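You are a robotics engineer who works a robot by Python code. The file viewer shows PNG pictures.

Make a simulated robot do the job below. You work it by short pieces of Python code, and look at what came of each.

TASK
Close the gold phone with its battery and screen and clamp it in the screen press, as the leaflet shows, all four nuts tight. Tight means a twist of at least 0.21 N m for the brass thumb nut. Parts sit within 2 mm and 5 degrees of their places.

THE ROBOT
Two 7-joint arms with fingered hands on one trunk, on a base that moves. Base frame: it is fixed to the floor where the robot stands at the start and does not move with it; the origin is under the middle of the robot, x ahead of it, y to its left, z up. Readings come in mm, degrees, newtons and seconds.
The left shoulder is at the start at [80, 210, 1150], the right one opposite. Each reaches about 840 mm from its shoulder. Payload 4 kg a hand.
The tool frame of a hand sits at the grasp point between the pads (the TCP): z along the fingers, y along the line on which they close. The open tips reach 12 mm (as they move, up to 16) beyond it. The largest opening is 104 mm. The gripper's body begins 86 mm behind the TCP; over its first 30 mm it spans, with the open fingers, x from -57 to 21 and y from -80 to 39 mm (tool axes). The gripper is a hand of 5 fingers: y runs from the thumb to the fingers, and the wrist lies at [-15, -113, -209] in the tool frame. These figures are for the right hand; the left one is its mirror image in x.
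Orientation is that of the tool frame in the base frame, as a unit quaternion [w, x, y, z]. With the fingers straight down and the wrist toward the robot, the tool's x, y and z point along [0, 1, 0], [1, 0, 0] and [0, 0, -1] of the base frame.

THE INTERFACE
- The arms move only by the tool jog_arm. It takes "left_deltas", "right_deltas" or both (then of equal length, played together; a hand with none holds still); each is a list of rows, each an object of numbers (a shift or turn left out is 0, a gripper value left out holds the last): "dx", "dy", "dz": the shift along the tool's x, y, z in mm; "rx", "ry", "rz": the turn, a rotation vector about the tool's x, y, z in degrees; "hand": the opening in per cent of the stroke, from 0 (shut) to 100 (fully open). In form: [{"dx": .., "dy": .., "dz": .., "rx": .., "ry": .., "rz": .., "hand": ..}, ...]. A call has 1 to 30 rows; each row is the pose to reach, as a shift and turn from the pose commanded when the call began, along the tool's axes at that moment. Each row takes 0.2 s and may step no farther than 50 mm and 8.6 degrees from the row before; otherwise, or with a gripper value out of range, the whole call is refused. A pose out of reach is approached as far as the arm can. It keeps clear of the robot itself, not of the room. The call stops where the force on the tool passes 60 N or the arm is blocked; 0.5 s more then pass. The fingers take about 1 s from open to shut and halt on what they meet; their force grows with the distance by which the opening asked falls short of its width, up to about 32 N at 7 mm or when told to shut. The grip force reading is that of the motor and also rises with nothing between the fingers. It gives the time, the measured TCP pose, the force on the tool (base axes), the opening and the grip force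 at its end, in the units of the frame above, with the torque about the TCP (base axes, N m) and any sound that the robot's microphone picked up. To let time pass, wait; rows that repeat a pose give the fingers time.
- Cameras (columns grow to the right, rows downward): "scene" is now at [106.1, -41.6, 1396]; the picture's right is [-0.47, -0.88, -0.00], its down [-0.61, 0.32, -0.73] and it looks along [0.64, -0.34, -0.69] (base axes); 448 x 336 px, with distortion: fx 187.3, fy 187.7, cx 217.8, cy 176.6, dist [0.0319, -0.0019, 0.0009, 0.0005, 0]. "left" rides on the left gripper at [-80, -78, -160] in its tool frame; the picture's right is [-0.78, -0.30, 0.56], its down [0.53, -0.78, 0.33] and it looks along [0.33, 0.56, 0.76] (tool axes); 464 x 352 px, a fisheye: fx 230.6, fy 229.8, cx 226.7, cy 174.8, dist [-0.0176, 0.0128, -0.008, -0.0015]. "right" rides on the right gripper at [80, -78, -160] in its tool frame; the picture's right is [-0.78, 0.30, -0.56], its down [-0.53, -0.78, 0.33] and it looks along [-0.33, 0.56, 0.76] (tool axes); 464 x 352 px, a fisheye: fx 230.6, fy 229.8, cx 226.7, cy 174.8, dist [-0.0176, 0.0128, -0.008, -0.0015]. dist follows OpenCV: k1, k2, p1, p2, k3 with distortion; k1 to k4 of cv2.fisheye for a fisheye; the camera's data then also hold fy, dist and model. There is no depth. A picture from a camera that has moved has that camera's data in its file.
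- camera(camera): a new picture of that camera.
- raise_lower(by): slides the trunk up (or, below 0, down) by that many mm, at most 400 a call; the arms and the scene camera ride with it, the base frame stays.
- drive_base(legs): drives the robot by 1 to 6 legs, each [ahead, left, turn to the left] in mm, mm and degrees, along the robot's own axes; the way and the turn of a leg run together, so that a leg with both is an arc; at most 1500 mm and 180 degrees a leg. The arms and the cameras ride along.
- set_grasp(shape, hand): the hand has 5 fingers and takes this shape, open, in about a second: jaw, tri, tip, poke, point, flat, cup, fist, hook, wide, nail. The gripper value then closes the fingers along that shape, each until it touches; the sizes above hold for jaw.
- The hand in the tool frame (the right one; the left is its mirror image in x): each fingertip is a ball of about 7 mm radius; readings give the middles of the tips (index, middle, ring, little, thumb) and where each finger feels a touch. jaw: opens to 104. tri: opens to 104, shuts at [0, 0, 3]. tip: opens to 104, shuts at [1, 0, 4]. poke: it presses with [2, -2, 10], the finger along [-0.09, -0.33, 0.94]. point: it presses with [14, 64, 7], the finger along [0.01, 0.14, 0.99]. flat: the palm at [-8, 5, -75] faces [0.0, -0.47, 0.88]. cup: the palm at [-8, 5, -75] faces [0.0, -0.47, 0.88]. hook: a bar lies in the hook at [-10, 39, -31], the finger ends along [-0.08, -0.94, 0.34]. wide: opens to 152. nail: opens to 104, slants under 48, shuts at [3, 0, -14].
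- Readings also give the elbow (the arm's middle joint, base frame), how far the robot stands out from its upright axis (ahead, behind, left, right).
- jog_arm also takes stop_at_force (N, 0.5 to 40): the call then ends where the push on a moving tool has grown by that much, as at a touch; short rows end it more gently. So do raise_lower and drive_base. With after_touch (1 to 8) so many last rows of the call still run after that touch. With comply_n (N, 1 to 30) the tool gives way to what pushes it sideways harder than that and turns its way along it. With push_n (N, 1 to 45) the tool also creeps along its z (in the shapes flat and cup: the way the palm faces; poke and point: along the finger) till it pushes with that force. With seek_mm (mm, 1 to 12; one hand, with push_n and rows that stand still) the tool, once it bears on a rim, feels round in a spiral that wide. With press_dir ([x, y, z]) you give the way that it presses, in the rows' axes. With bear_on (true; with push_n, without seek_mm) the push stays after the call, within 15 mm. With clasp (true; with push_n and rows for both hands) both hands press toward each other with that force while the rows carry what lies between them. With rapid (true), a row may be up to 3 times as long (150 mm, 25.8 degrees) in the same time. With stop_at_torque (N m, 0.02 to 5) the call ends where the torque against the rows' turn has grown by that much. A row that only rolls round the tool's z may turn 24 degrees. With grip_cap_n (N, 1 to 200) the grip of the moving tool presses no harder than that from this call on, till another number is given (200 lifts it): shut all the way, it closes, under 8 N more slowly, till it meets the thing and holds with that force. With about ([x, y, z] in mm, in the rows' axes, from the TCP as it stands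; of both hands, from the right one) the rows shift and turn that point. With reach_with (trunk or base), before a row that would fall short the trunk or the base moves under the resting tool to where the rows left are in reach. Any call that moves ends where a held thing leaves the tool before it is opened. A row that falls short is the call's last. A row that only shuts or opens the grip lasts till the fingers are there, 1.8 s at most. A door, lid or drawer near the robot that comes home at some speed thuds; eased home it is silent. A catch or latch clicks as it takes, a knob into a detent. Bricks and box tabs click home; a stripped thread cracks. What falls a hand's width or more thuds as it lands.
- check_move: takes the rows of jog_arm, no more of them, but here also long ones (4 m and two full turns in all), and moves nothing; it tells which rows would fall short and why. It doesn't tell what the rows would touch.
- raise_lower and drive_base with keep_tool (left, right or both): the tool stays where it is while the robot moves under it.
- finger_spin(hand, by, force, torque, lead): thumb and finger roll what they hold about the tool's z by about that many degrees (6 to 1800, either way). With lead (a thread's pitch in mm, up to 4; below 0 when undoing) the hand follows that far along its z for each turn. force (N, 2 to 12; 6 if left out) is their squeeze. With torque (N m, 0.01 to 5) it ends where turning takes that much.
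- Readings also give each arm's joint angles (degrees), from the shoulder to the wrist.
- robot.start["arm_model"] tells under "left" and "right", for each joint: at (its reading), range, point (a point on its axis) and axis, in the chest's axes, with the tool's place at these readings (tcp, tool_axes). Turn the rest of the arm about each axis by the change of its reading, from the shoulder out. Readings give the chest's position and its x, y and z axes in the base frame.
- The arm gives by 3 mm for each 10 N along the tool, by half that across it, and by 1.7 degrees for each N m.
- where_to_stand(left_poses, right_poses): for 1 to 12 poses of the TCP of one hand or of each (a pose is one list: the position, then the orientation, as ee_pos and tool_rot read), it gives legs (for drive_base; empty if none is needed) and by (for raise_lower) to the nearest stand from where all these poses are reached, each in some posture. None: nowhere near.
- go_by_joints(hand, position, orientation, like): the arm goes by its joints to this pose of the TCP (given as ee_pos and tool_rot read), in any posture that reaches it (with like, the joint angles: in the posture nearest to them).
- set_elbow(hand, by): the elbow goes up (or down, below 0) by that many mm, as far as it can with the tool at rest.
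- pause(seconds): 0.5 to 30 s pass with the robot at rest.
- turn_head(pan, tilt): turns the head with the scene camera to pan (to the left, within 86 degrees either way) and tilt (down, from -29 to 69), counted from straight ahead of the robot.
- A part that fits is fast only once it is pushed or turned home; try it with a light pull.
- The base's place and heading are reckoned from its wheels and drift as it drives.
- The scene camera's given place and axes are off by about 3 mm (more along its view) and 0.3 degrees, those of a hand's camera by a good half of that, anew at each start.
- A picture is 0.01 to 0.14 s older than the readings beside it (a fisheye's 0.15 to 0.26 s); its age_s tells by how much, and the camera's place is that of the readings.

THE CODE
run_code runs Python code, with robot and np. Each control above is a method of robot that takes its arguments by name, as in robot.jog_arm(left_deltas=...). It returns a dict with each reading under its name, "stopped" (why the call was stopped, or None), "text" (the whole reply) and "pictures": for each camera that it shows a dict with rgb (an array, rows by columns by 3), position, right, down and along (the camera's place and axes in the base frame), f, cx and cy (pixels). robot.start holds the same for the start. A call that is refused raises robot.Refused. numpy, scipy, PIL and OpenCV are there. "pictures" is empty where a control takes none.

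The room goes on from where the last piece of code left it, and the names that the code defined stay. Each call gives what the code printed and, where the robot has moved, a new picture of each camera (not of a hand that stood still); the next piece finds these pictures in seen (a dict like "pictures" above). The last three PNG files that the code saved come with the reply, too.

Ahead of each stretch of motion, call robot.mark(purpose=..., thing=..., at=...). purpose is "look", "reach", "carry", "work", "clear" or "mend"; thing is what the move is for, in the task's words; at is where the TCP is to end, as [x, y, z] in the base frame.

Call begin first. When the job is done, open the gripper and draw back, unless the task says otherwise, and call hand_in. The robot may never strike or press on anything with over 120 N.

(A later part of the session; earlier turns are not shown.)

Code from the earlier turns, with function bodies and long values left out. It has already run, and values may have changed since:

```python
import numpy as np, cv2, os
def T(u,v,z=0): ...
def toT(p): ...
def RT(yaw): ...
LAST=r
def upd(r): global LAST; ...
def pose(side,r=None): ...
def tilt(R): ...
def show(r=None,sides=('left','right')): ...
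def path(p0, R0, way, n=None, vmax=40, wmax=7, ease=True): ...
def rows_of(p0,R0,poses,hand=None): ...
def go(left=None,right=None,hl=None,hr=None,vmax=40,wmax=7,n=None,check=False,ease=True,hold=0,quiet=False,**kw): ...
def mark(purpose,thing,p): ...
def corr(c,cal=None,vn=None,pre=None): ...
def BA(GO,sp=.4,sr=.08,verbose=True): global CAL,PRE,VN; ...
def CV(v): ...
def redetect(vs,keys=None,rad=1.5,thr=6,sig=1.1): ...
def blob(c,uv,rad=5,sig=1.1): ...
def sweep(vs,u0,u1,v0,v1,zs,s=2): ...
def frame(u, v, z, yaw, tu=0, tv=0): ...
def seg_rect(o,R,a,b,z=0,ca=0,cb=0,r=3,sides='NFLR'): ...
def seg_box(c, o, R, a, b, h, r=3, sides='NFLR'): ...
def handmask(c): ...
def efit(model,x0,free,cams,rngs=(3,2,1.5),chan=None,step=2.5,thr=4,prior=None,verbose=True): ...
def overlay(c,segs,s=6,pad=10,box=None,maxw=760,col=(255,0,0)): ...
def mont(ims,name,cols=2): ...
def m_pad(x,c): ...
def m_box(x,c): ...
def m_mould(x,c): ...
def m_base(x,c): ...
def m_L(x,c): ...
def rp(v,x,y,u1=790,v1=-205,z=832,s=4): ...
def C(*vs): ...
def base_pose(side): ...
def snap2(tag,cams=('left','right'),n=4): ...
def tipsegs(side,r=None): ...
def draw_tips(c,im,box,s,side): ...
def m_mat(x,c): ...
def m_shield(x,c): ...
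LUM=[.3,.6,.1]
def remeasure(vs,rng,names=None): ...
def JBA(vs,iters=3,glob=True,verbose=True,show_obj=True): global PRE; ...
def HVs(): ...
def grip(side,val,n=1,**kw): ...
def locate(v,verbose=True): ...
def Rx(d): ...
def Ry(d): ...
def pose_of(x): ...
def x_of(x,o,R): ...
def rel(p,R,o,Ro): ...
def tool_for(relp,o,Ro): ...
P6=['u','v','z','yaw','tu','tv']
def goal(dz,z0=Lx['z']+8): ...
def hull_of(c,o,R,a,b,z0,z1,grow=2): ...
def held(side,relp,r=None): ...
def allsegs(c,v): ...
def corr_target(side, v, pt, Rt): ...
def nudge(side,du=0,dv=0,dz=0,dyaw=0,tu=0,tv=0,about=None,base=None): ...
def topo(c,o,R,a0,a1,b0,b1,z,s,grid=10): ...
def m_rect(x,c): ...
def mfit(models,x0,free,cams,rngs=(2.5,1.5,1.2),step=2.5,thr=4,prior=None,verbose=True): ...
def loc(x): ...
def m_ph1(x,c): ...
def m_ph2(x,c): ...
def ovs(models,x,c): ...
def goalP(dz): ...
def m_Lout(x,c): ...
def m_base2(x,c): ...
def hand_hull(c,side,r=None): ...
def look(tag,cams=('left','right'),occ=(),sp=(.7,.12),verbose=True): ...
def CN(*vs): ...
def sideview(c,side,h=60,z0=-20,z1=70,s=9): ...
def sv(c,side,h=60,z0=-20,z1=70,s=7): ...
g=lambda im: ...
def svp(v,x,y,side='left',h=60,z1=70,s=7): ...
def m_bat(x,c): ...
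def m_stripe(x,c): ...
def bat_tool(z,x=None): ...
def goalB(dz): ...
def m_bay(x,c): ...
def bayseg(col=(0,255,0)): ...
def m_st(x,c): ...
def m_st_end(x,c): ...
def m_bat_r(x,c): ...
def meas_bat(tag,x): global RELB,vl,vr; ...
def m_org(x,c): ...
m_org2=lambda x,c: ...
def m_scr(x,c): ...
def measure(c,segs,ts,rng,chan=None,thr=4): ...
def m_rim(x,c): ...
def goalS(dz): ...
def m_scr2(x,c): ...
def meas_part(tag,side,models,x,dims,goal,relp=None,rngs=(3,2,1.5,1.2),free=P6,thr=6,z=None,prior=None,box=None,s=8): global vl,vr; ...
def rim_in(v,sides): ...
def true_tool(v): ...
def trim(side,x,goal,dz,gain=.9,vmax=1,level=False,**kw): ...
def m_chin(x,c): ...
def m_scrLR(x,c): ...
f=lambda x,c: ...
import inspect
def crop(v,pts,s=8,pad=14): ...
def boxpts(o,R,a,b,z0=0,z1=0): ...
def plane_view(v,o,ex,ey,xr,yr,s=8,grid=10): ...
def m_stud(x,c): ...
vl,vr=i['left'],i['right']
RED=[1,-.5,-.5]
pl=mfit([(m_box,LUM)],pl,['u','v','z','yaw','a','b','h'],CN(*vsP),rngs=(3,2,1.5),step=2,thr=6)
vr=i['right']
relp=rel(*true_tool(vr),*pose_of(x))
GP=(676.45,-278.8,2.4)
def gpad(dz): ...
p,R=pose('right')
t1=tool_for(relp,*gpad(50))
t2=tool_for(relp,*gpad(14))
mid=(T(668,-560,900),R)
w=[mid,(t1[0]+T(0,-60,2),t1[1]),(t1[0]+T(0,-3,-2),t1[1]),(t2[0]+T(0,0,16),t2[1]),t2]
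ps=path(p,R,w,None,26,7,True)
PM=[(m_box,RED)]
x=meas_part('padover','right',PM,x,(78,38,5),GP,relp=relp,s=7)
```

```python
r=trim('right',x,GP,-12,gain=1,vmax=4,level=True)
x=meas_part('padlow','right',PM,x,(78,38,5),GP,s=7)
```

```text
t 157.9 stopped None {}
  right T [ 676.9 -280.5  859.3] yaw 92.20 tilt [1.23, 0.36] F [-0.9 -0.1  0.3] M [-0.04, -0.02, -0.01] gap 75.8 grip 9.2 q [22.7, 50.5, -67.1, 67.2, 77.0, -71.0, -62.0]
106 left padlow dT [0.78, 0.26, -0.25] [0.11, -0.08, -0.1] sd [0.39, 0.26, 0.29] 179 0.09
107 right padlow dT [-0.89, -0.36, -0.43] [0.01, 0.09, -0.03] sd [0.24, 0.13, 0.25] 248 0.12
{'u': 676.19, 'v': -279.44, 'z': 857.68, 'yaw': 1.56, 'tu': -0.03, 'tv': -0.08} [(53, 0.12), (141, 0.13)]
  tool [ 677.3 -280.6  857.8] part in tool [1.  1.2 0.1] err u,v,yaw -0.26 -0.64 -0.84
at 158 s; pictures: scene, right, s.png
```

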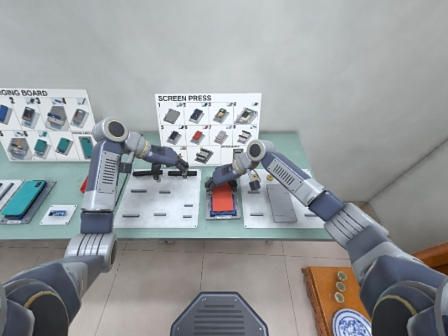

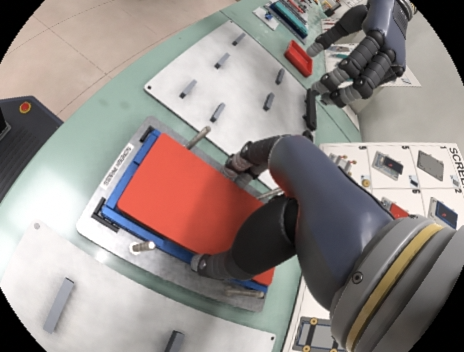

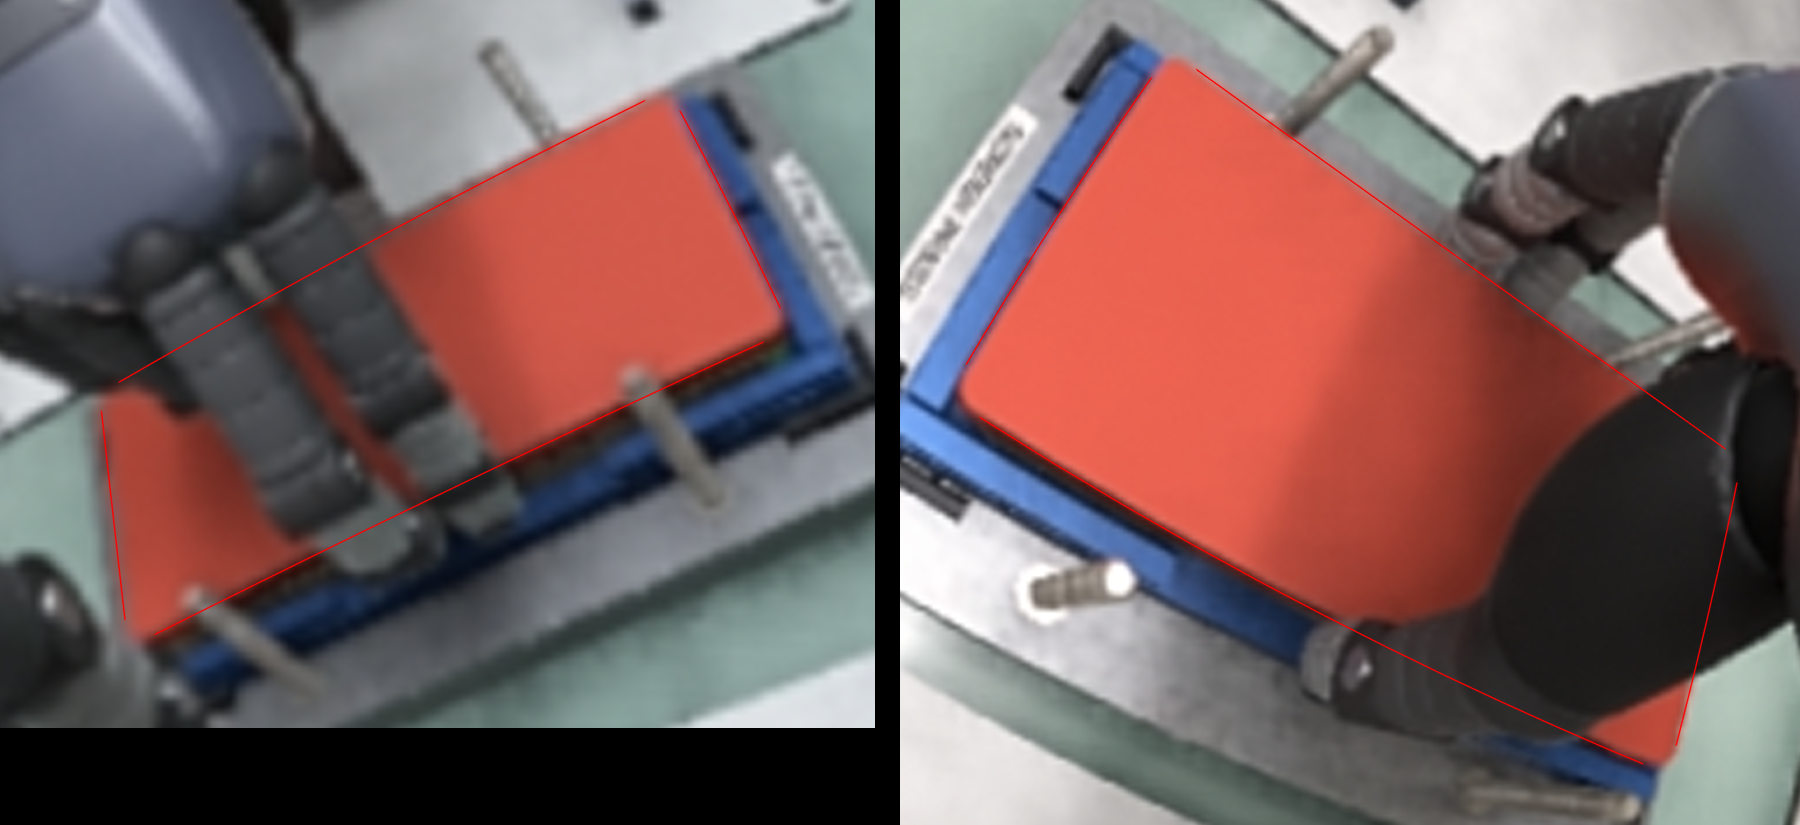

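```python
r=trim('right',x,GP,-2.8,gain=.85,vmax=1.5,stop_at_force=5)
x=meas_part('padset','right',PM,x,(78,38,5),GP,s=7)
```

```text
t 159.5 stopped None {}
  right T [ 678.2 -279.6  854.6] yaw 93.12 tilt [0.96, 0.68] F [ 0.1 -1.   2.1] M [0.07, -0.03, -0.03] gap 71.0 grip 8.7 q [22.1, 50.6, -66.8, 66.1, 77.7, -71.2, -63.5]
108 left padset dT [0.72, 0.18, -0.23] [0.11, -0.08, -0.1] sd [0.39, 0.25, 0.29] 191 0.08
109 right padset dT [-0.59, -0.27, -0.17] [-0.08, 0.06, 0.02] sd [0.24, 0.13, 0.24] 244 0.11
{'u': 676.54, 'v': -279.56, 'z': 856.19, 'yaw': 2.62, 'tu': 0.33, 'tv': -0.23} [(53, 0.08), (140, 0.09)]
  tool [ 677.7 -280.   855.2] part in tool [ 1.1  0.5 -1.1] err u,v,yaw 0.09 -0.76 0.22
at 160 s; pictures: scene, right, s.png
```

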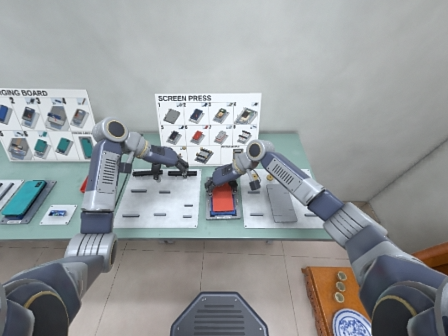

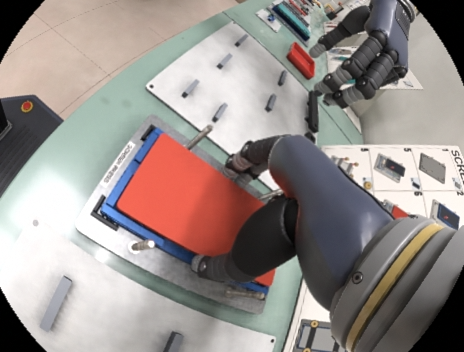

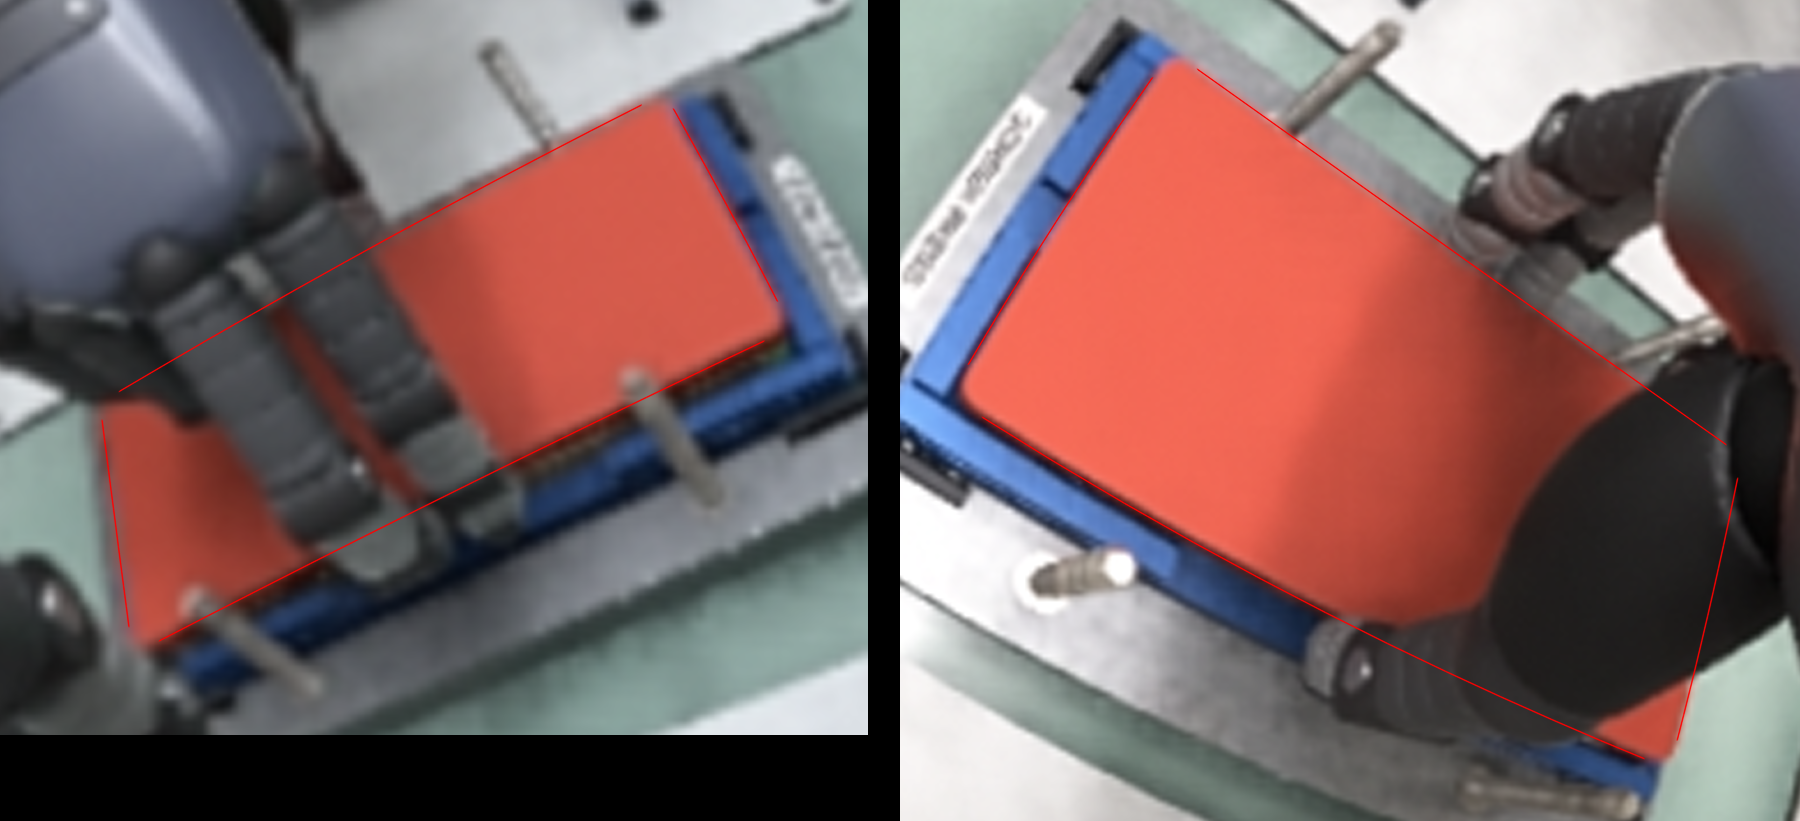

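```python
r=go(right=[nudge('right',0,.8,.4,-.1)],n=1,hold=1)
x=meas_part('padset2','right',PM,x,(78,38,5),GP,s=7)
```

```text
t 160.2 stopped None {}
  right T [ 677.  -279.6  855.1] yaw 93.23 tilt [1.09, 0.58] F [ 0.3 -0.5  2.5] M [0.06, -0.02, -0.06] gap 71.0 grip 9.1 q [22.2, 50.5, -66.9, 66.3, 77.5, -71.2, -63.3]
110 left padset2 dT [0.69, 0.26, -0.16] [0.11, -0.07, -0.11] sd [0.39, 0.26, 0.28] 189 0.08
111 right padset2 dT [0.13, 0.65, -0.19] [-0.02, 0.05, -0.02] sd [0.24, 0.13, 0.25] 249 0.12
{'u': 676.47, 'v': -279.54, 'z': 856.22, 'yaw': 2.62, 'tu': 0.33, 'tv': -0.28} [(52, 0.09), (140, 0.08)]
  tool [ 677.5 -280.   855.2] part in tool [ 1.   0.5 -1.1] err u,v,yaw 0.02 -0.74 0.22
at 160 s; pictures: scene, s.png
```

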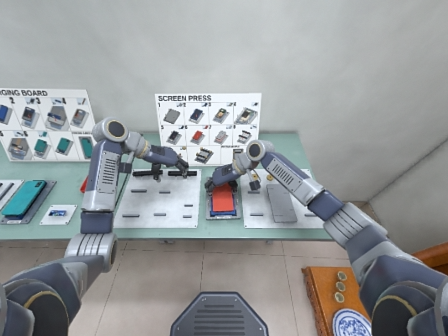

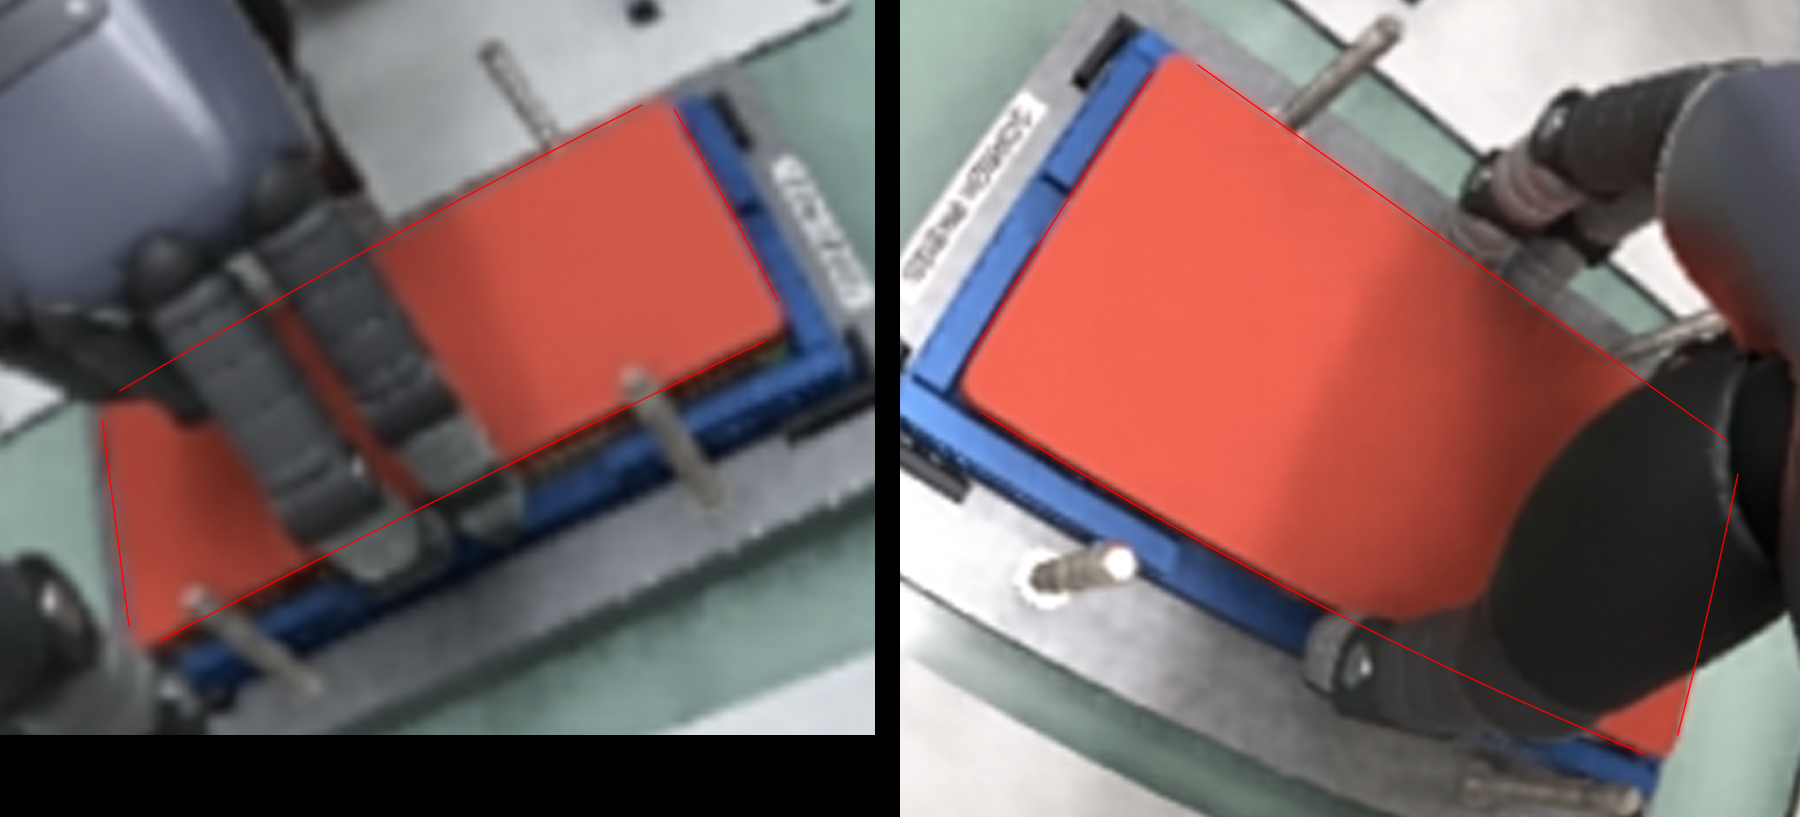

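```python
def m_far(x,c):
    o,R=pose_of(x); e=R.T@(c['position']-o)
    s=''.join(k for k,vis in {'N':e[0]<-x['a'],'F':e[0]>x['a'],'L':e[1]>x['b'],'R':e[1]<-x['b']}.items() if not vis)
    return seg_rect(o,R,x['a'],x['b'],r=8,sides=s)
for ch in (RED,[1,0,0],[1,-1,0]):
    print(ch)
    y=mfit([(m_far,ch)],x,['u','v','z','yaw','a'],CN(vl,vr),rngs=(2,1.5),step=2,thr=6)
    y=mfit([(m_far,ch)],dict(x,z=855.6),['u','v','b','yaw','a'],CN(vl,vr),rngs=(2,1.5),step=2,thr=6)
print(r['right_fingertips'],r['right_touch'])
```

```text
[1, -0.5, -0.5]
{'u': 676.48, 'v': -279.59, 'z': 856.18, 'yaw': 2.49, 'a': 78.27, 'tu': 0.33, 'tv': -0.28} [(31, 0.04), (53, 0.08)]
Traceback (most recent call last):
  File "code110", line 8, in <module>
    y=mfit([(m_far,ch)],dict(x,z=855.6),['u','v','b','yaw','a'],CN(vl,vr),rngs=(2,1.5),step=2,thr=6)
  File "code42", line 20, in mfit
    s=least_squares(f,[x[k] for k in free],loss='cauchy',f_scale=.4); x.update(zip(free,map(float,s.x)))
  File "code42", line 16, in f
    X=sg[i,0]+m[:,1:2]*(sg[i,1]-sg[i,0]); res.append(((proj(c,X)-m[:,2:4])*m[:,4:6]).sum(1))
      ~~^^^^^
IndexError: index 2 is out of bounds for axis 0 with size 2
at 160 s; pictures: none, as the robot has not moved
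```

```python
XPAD=dict(x)
pl2=mfit([(m_box,LUM)],pl,['u','v','yaw'],CN(103),rngs=(3,2,1.5),step=2,thr=6)
p,R=pose('right')
mark('clear','red pad',p+T(0,0,48))
r=upd(robot.jog_arm(right_deltas=[{'hand':74},{'hand':79},{'hand':82}])); show(r,('right',))
p,R=pose('right')
Rg=RT(90+pl2['yaw'])@Rx(-.9)
w=[(p+T(0,0,40),R),(p+T(-2,-25,52),R),(T(650,-450,900),Rg),(T(pl2['u'],pl2['v']-.5+3,884),Rg),(T(pl2['u'],pl2['v']-.5,864),Rg)]
mark('reach','grey plate',T(pl2['u'],pl2['v'],840.5))
ps=path(p,R,w,None,26,7,True); n=len(ps); print(np.round([toT(a[0]) for a in ps],0).tolist())
rows=rows_of(p,R,ps+[ps[-1]]*2,None)
for k,row in enumerate(rows): row['hand']=82 if k<3 else 88
r=upd(robot.jog_arm(right_deltas=rows)); show(r,('right',))
i=look('platehover',occ=[(*gpad(0),80,40,-6,1)]); vl,vr=i['left'],i['right']
x=mfit([(m_box,RED)],XPAD,P6,CN(vl,vr),rngs=(3,2,1.5),step=2,thr=6)
pl2=mfit([(m_box,LUM)],pl2,['u','v','yaw'],CN(vr),rngs=(3,2,1.5),step=2,thr=6)
p,R=true_tool(vr); print(toT(p),[toT(p+R@np.array(t)) for t in np.array(LAST['right_fingertips'])[[0,1,4]]])
mont([overlay(CV(v),ovs(PM,x,CV(v)),7,pad=14,maxw=900) for v in (vl,vr)],'s.png')
```

```text
{'u': 646.76, 'v': -505.96, 'z': 841.74, 'yaw': 1.84} [(104, 0.16)]
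t 161.7 stopped None {}
  right T [ 676.7 -279.8  854.6] yaw 93.23 tilt [0.99, 0.46] F [ 0.6 -0.9 -0.6] M [0.02, -0.02, -0.02] gap 85.4 grip 0.2 q [22.0, 50.5, -66.9, 66.2, 77.5, -71.2, -63.3]
[[677.0, -280.0, 863.0], [677.0, -280.0, 882.0], [676.0, -290.0, 900.0], [673.0, -312.0, 906.0], [669.0, -336.0, 905.0], [665.0, -360.0, 904.0], [661.0, -383.0, 903.0], [657.0, -407.0, 902.0], [653.0, -431.0, 901.0], [650.0, -454.0, 899.0], [648.0, -477.0, 892.0], [647.0, -500.0, 885.0], [647.0, -505.0, 871.0], [647.0, -506.0, 864.0]]
t 165.1 stopped None {}
  right T [ 646.3 -506.4  864.2] yaw 91.62 tilt [0.13, 1.05] F [0.6 0.3 0. ] M [0.02, 0.01, -0.03] gap 91.7 grip 0.0 q [54.3, 48.7, -66.3, 70.7, 81.5, -90.1, -84.6]
112 left platehover dT [0.57, 0.5, -0.22] [0.07, -0.01, 0.01] sd [0.37, 0.24, 0.29] 197 0.1
113 right platehover dT [-0.12, 0.04, -0.4] [0.04, 0.03, -0.0] sd [0.25, 0.37, 0.32] 195 0.1
{'u': 676.07, 'v': -278.9, 'z': 856.51, 'yaw': 2.61, 'tu': -0.53, 'tv': -0.09} [(112, 0.21), (97, 0.19)]
{'u': 646.61, 'v': -504.71, 'z': 841.74, 'yaw': 1.53} [(114, 0.19)]
[ 647.2 -507.5  864.2] [array([ 636.8, -454.5,  861.7]), array([ 654.6, -454.1,  861.3]), array([ 648.7, -561.9,  860.2])]
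at 165 s; pictures: scene, right, s.png
```

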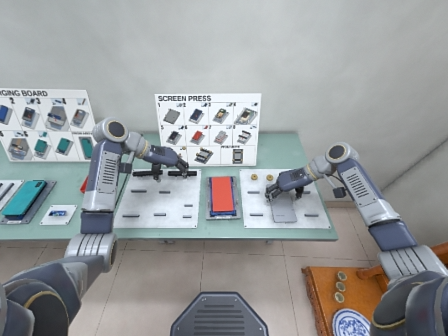

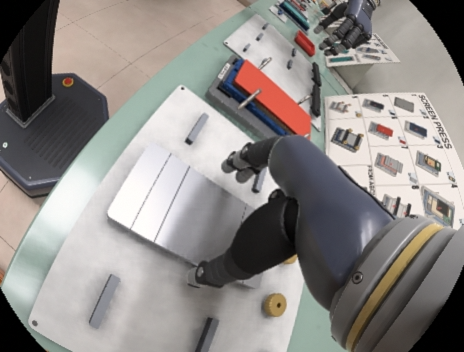

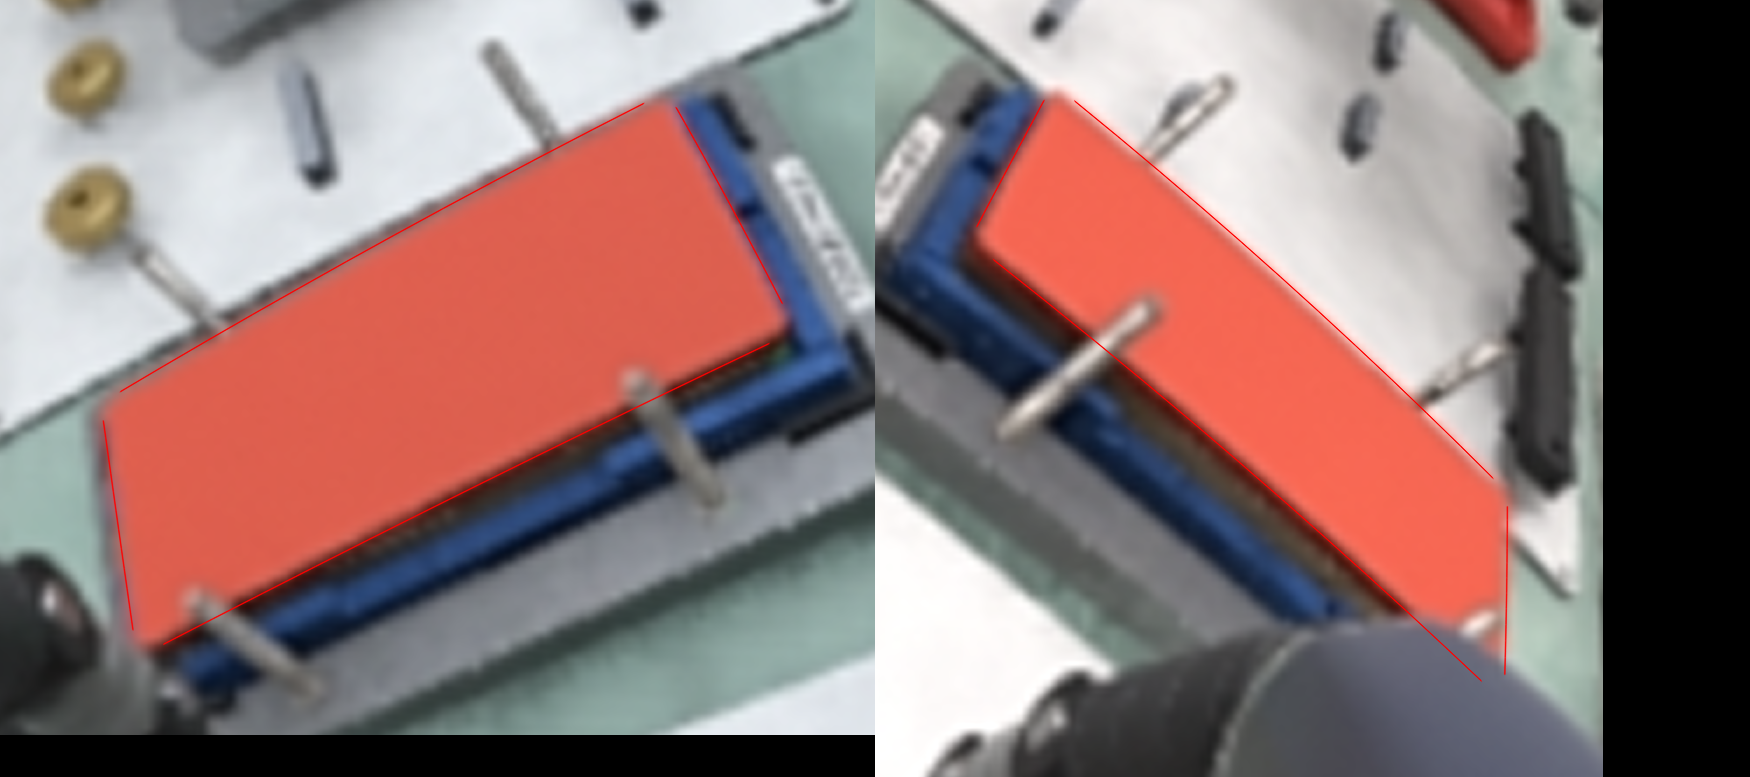

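```python
pl2=mfit([(m_box,LUM)],pl2,['u','v','yaw','z'],CN(vl,vr),rngs=(3,2,1.5),step=2,thr=6)
def m_lines(x,c):
    o,R=pose_of(x); return [(o+R@np.array([a,-37,0]),o+R@np.array([a,37,0])) for a in (-x['g1'],-x['g2'],x['g2'],x['g1'])]
pl2.update(g1=58,g2=38,tu=0,tv=0)
DK=('ridge',[-.33,-.33,-.33])
y=mfit([(m_box,LUM),(m_lines,DK)],pl2,['u','v','yaw','z','g1','g2'],CN(vl,vr),rngs=(3,2,1.5),step=2,thr=5)
mont([overlay(CV(v),ovs([(m_box,LUM),(m_lines,DK)],y,CV(v)),6,pad=14,maxw=1100) for v in (vl,vr)],'s.png')
```

```text
{'u': 646.62, 'v': -504.9, 'z': 842.18, 'yaw': 1.44} [(63, 0.16), (116, 0.21)]
{'u': 646.58, 'v': -504.76, 'z': 842.28, 'yaw': 1.63, 'g1': 59.03, 'g2': 37.08, 'tu': 0.0, 'tv': 0.0} [(63, 0.18), (12, 0.06), (103, 0.14), (75, 0.05)]
at 165 s; pictures: none, as the robot has not moved
```

View /tmp/s.png

```text
The path /tmp/s.png does not exist. Please provide a valid path.
```

```python
import os; print(os.getcwd())
mont([overlay(CV(v),ovs([(m_box,LUM),(m_lines,DK)],y,CV(v)),6,pad=14,maxw=1000) for v in (vl,vr)],'s2.png')
```

```text
/workdir/runs/start0
at 165 s; pictures: s2.png
```

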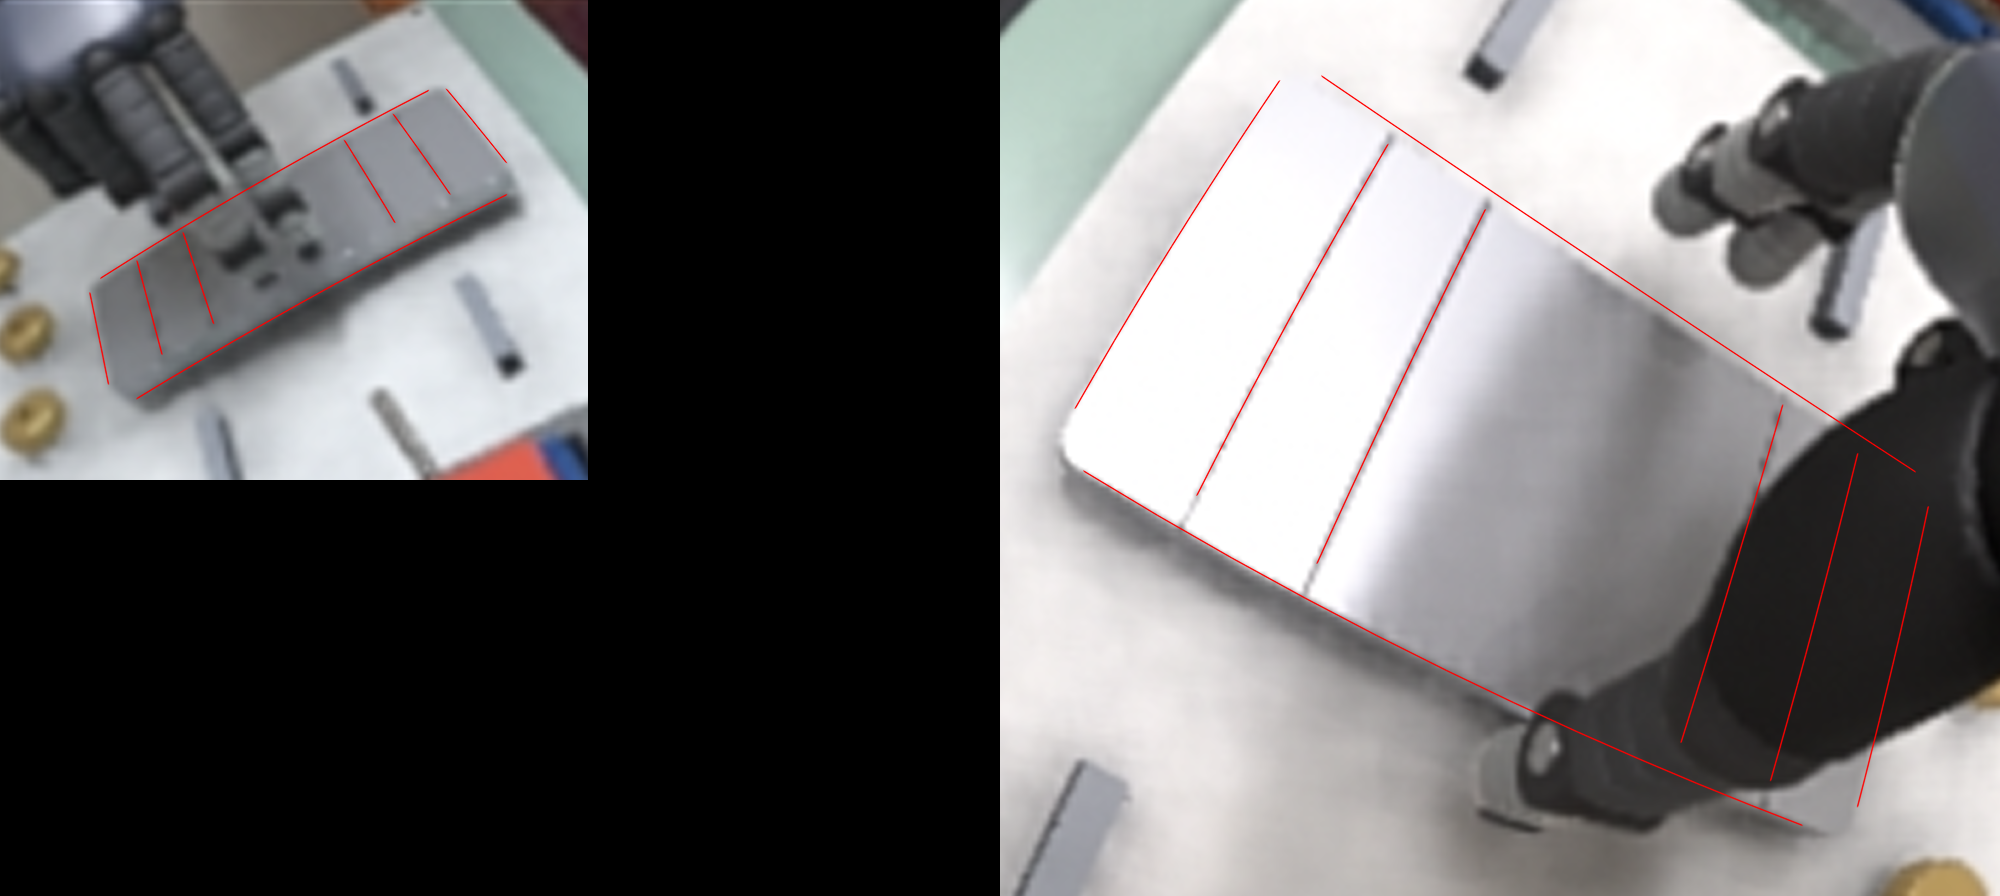

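```python
def m_pl(x,c):
    return m_pad(x,c) if c['cam']=='right' else m_far(x,c)
PLM=[(m_pl,LUM),(m_lines,DK)]
y.update(z=841.5,v=-506)
y=mfit(PLM,y,['u','v','yaw','z','g1','g2'],CN(vl,vr),rngs=(3,2,1.5),step=2,thr=5)
y=mfit(PLM,y,['u','v','yaw','z','g1','g2','b'],CN(vl,vr),rngs=(2,1.5),step=2,thr=5)
XPL=dict(y)
pt,Rt=corr_target('right',vr,T(y['u'],y['v']+.3,840.0),RT(90+y['yaw'])@Rx(-.6))
print(toT(pt))
r=go(right=[(pt+T(0,0,12),Rt),(pt,Rt)],vmax=6,hold=2,stop_at_force=6)
i=look('platedown',cams=('right',),occ=[(*gpad(0),80,40,-6,1)]); vr=i['right']
p,R=true_tool(vr); print(toT(p),[toT(p+R@np.array(t)) for t in np.array(LAST['right_fingertips'])[[0,1,4]]],r['right_touch'])
y=mfit(PLM,y,['u','v','yaw'],CN(vr),rngs=(3,2,1.5),step=2,thr=5)
mont([overlay(CV(v),ovs(PLM,y,CV(v)),6,pad=14,maxw=1000) for v in (vr,)],'s.png')
```

```text
{'u': 646.64, 'v': -506.28, 'z': 841.48, 'yaw': 1.71, 'g1': 58.97, 'g2': 36.92, 'tu': 0.0, 'tv': 0.0} [(27, 0.16), (13, 0.04), (130, 0.12), (75, 0.03)]
{'u': 646.64, 'v': -506.25, 'z': 841.42, 'yaw': 1.7, 'b': 41.24, 'g1': 58.96, 'g2': 36.91, 'tu': 0.0, 'tv': 0.0} [(27, 0.15), (12, 0.05), (130, 0.12), (75, 0.03)]
[ 645.8 -504.8  840. ]
t 167.1 stopped None {}
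  right T [ 647.1 -506.1  840.5] yaw 92.20 tilt [0.05, 0.58] F [-0.3  0.2  0.7] M [0.0, -0.01, -0.05] gap 91.7 grip 0.0 q [53.9, 47.7, -68.5, 67.9, 81.0, -87.5, -87.3]
114 right platedown dT [0.2, -0.13, 0.22] [-0.13, -0.01, -0.04] sd [0.22, 0.38, 0.31] 188 0.11
Traceback (most recent call last):
  File "code114", line 12, in <module>
    p,R=true_tool(vr); print(toT(p),[toT(p+R@np.array(t)) for t in np.array(LAST['right_fingertips'])[[0,1,4]]],r['right_touch'])
                                                                                                                ~^^^^^^^^^^^^^^^
KeyError: 'right_touch'
at 167 s; pictures: scene, right
```

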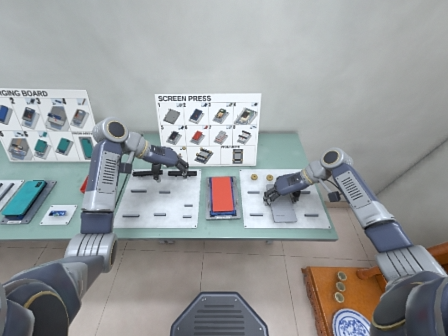

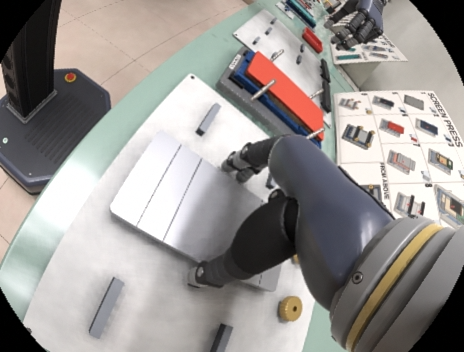

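```python
def tipsT(side,v):
    p,R=true_tool(v); return toT(p),[toT(p+R@np.array(t)) for t in np.array(LAST[side+'_fingertips'])[[0,1,4]]],LAST.get(side+'_touch')
print(tipsT('right',vr))
y=mfit(PLM,y,['u','v','yaw'],CN(vr),rngs=(3,2,1.5),step=2,thr=5)
```

```text
(array([ 646.5, -505. ,  839.8]), [array([ 635.6, -452.1,  836.9]), array([ 653.4, -451.6,  836.4]), array([ 648.4, -559.4,  836.2])], None)
{'u': 646.57, 'v': -505.62, 'z': 841.42, 'yaw': 1.71, 'tu': 0.0, 'tv': 0.0} [(130, 0.11), (86, 0.07)]
at 167 s; pictures: none, as the robot has not moved
```

```python
r=upd(robot.jog_arm(right_deltas=[{'hand':82},{'hand':78},{'hand':60}],grip_cap_n=16)); show(r,('right',)); print(r['right_fingertips'],r.get('right_touch'))
assert r['right_grasp_force']>12 and r['right_finger_gap']>72
p,R=pose('right')
mark('carry','grey plate',T(676.5,-279.3,862))
r=go(right=[(p+T(0,0,20),R)],vmax=4.5,hold=2)
print(r['right_fingertips'],r.get('right_touch'))
i=look('platelift',cams=('right',),occ=[(*frame(646,-505,861,1.7),84,43,-8,0),(*gpad(0),80,40,-6,1)]); vr=i['right']
x0=dict(y); x0.update(z=y['z']+19.5)
x=mfit(PLM,x0,P6,CN(vr),rngs=(4,3,2,1.5),step=2,thr=5)
relp=rel(*true_tool(vr),*pose_of(x)); print(relp)
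c=CV(vr); mont([overlay(c,ovs(PLM,x,c),6,pad=14,maxw=1000)],'s.png')
```

```text
t 168.6 stopped None {}
  right T [ 647.2 -506.4  840.5] yaw 92.08 tilt [0.06, 0.58] F [-0.4 -0.1  0.8] M [-0.03, 0.02, 0.02] gap 87.0 grip 16.2 q [53.9, 47.7, -68.5, 67.9, 81.0, -87.5, -87.3]
[[8.8, 47.3, 5.6], [-8.8, 47.8, 3.8], [-25.2, -7.8, -62.5], [-36.1, -7.0, -69.1], [0.0, -43.3, 3.8]] [[8.8, 43.4, 2.9], [-9.2, 43.5, 4.0], None, None, [-0.2, -39.2, 2.8]]
t 170.5 stopped None {}
  right T [ 646.6 -505.6  859.8] yaw 92.08 tilt [0.06, 0.58] F [ 0.5  0.4 -3. ] M [0.0, 0.02, 0.01] gap 87.1 grip 16.2 q [54.3, 48.8, -67.5, 70.6, 81.5, -89.4, -84.8]
[[8.8, 47.3, 5.6], [-8.8, 47.8, 3.8], [-25.1, -5.7, -65.0], [-37.4, -5.5, -69.8], [0.0, -43.3, 3.8]] [[8.6, 42.8, 1.8], [-9.2, 42.4, 4.3], None, None, [-0.1, -38.9, 2.9]]
115 right platelift dT [-0.5, -0.52, -0.69] [-0.05, 0.03, -0.06] sd [0.25, 0.38, 0.32] 189 0.12
{'u': 646.02, 'v': -503.69, 'z': 861.29, 'yaw': 1.66, 'tu': -0.29, 'tv': 0.61} [(117, 0.12), (87, 0.04)]
(array([-0. ,  1.8, -1.4]), array([[-1., -0., -0.],
       [-0.,  1.,  0.],
       [ 0.,  0., -1.]]))
at 171 s; pictures: scene, right, s.png
```

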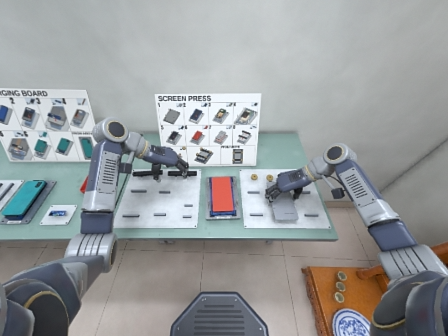

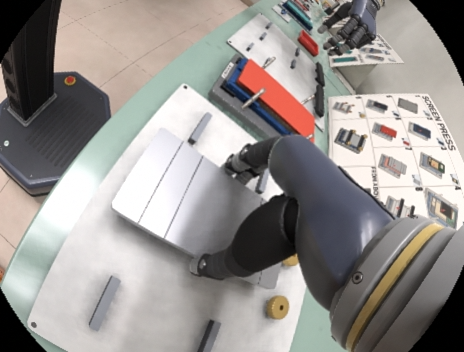

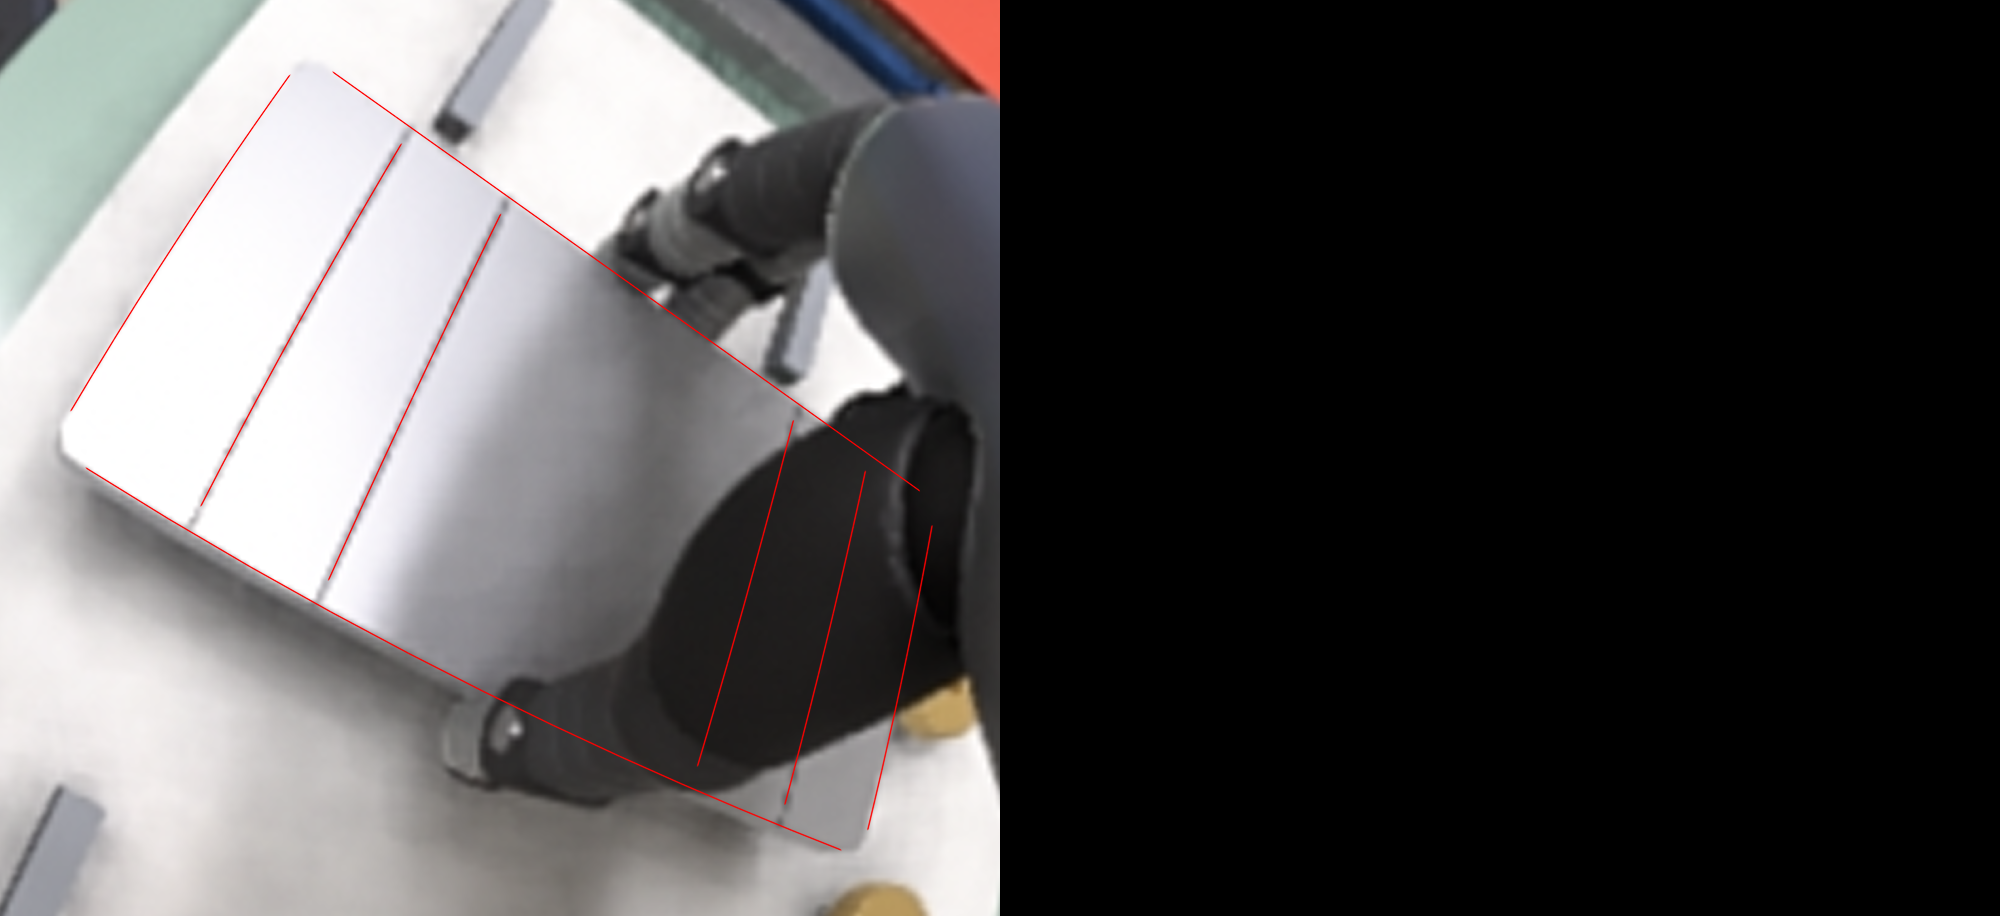

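```python
GL=(676.45,-279.2,2.4)
def gpl(dz): return frame(GL[0],GL[1],863.8+dz,GL[2])
p,R=pose('right')
t1=tool_for(relp,*gpl(44)); t2=tool_for(relp,*gpl(12))
off=T(0,-.5,0)
w=[(T(653,-465,900),R),(t1[0]+T(0,-55,1),t1[1]),(t1[0]+T(0,-2,-2)+off,t1[1]),(t2[0]+T(0,0,16)+off,t2[1]),(t2[0]+off,t2[1])]
ps=path(p,R,w,None,20,7,True); print(len(ps)); print(np.round([toT(a[0]) for a in ps],0).tolist())
r=go(right=w,vmax=20,hold=2)
x=meas_part('plateover','right',PLM,x,(82.2,41.2,8),GL,relp=relp,s=7,thr=5)
```

```text
16
[[647.0, -501.0, 864.0], [649.0, -490.0, 875.0], [651.0, -476.0, 889.0], [654.0, -462.0, 900.0], [657.0, -443.0, 901.0], [660.0, -424.0, 902.0], [664.0, -406.0, 903.0], [667.0, -387.0, 904.0], [671.0, -368.0, 906.0], [674.0, -349.0, 907.0], [677.0, -330.0, 907.0], [677.0, -311.0, 906.0], [677.0, -292.0, 905.0], [677.0, -282.0, 894.0], [677.0, -281.0, 880.0], [677.0, -281.0, 874.0]]
t 174.4 stopped None {}
  right T [ 679.1 -281.7  873.6] yaw 92.66 tilt [0.83, 0.9] F [ 0.8  0.2 -2.2] M [-0.01, -0.02, -0.03] gap 87.1 grip 16.2 q [22.7, 52.0, -66.5, 68.2, 78.4, -72.7, -60.9]
116 left plateover dT [0.39, -0.23, 0.75] [-0.05, -0.01, -0.07] sd [0.39, 0.25, 0.29] 184 0.09
117 right plateover dT [0.05, -0.35, -0.9] [-0.16, 0.05, -0.06] sd [0.29, 0.16, 0.32] 217 0.08
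{'u': 677.99, 'v': -278.23, 'z': 875.73, 'yaw': 2.28, 'tu': 0.38, 'tv': -0.16} [(33, 0.14), (34, 0.24), (136, 0.06), (87, 0.06)]
  tool [ 678.  -280.1  874.6] part in tool [-0.1  1.9 -1.2] err u,v,yaw 1.54 0.97 -0.12
at 174 s; pictures: scene, right, s.png
```

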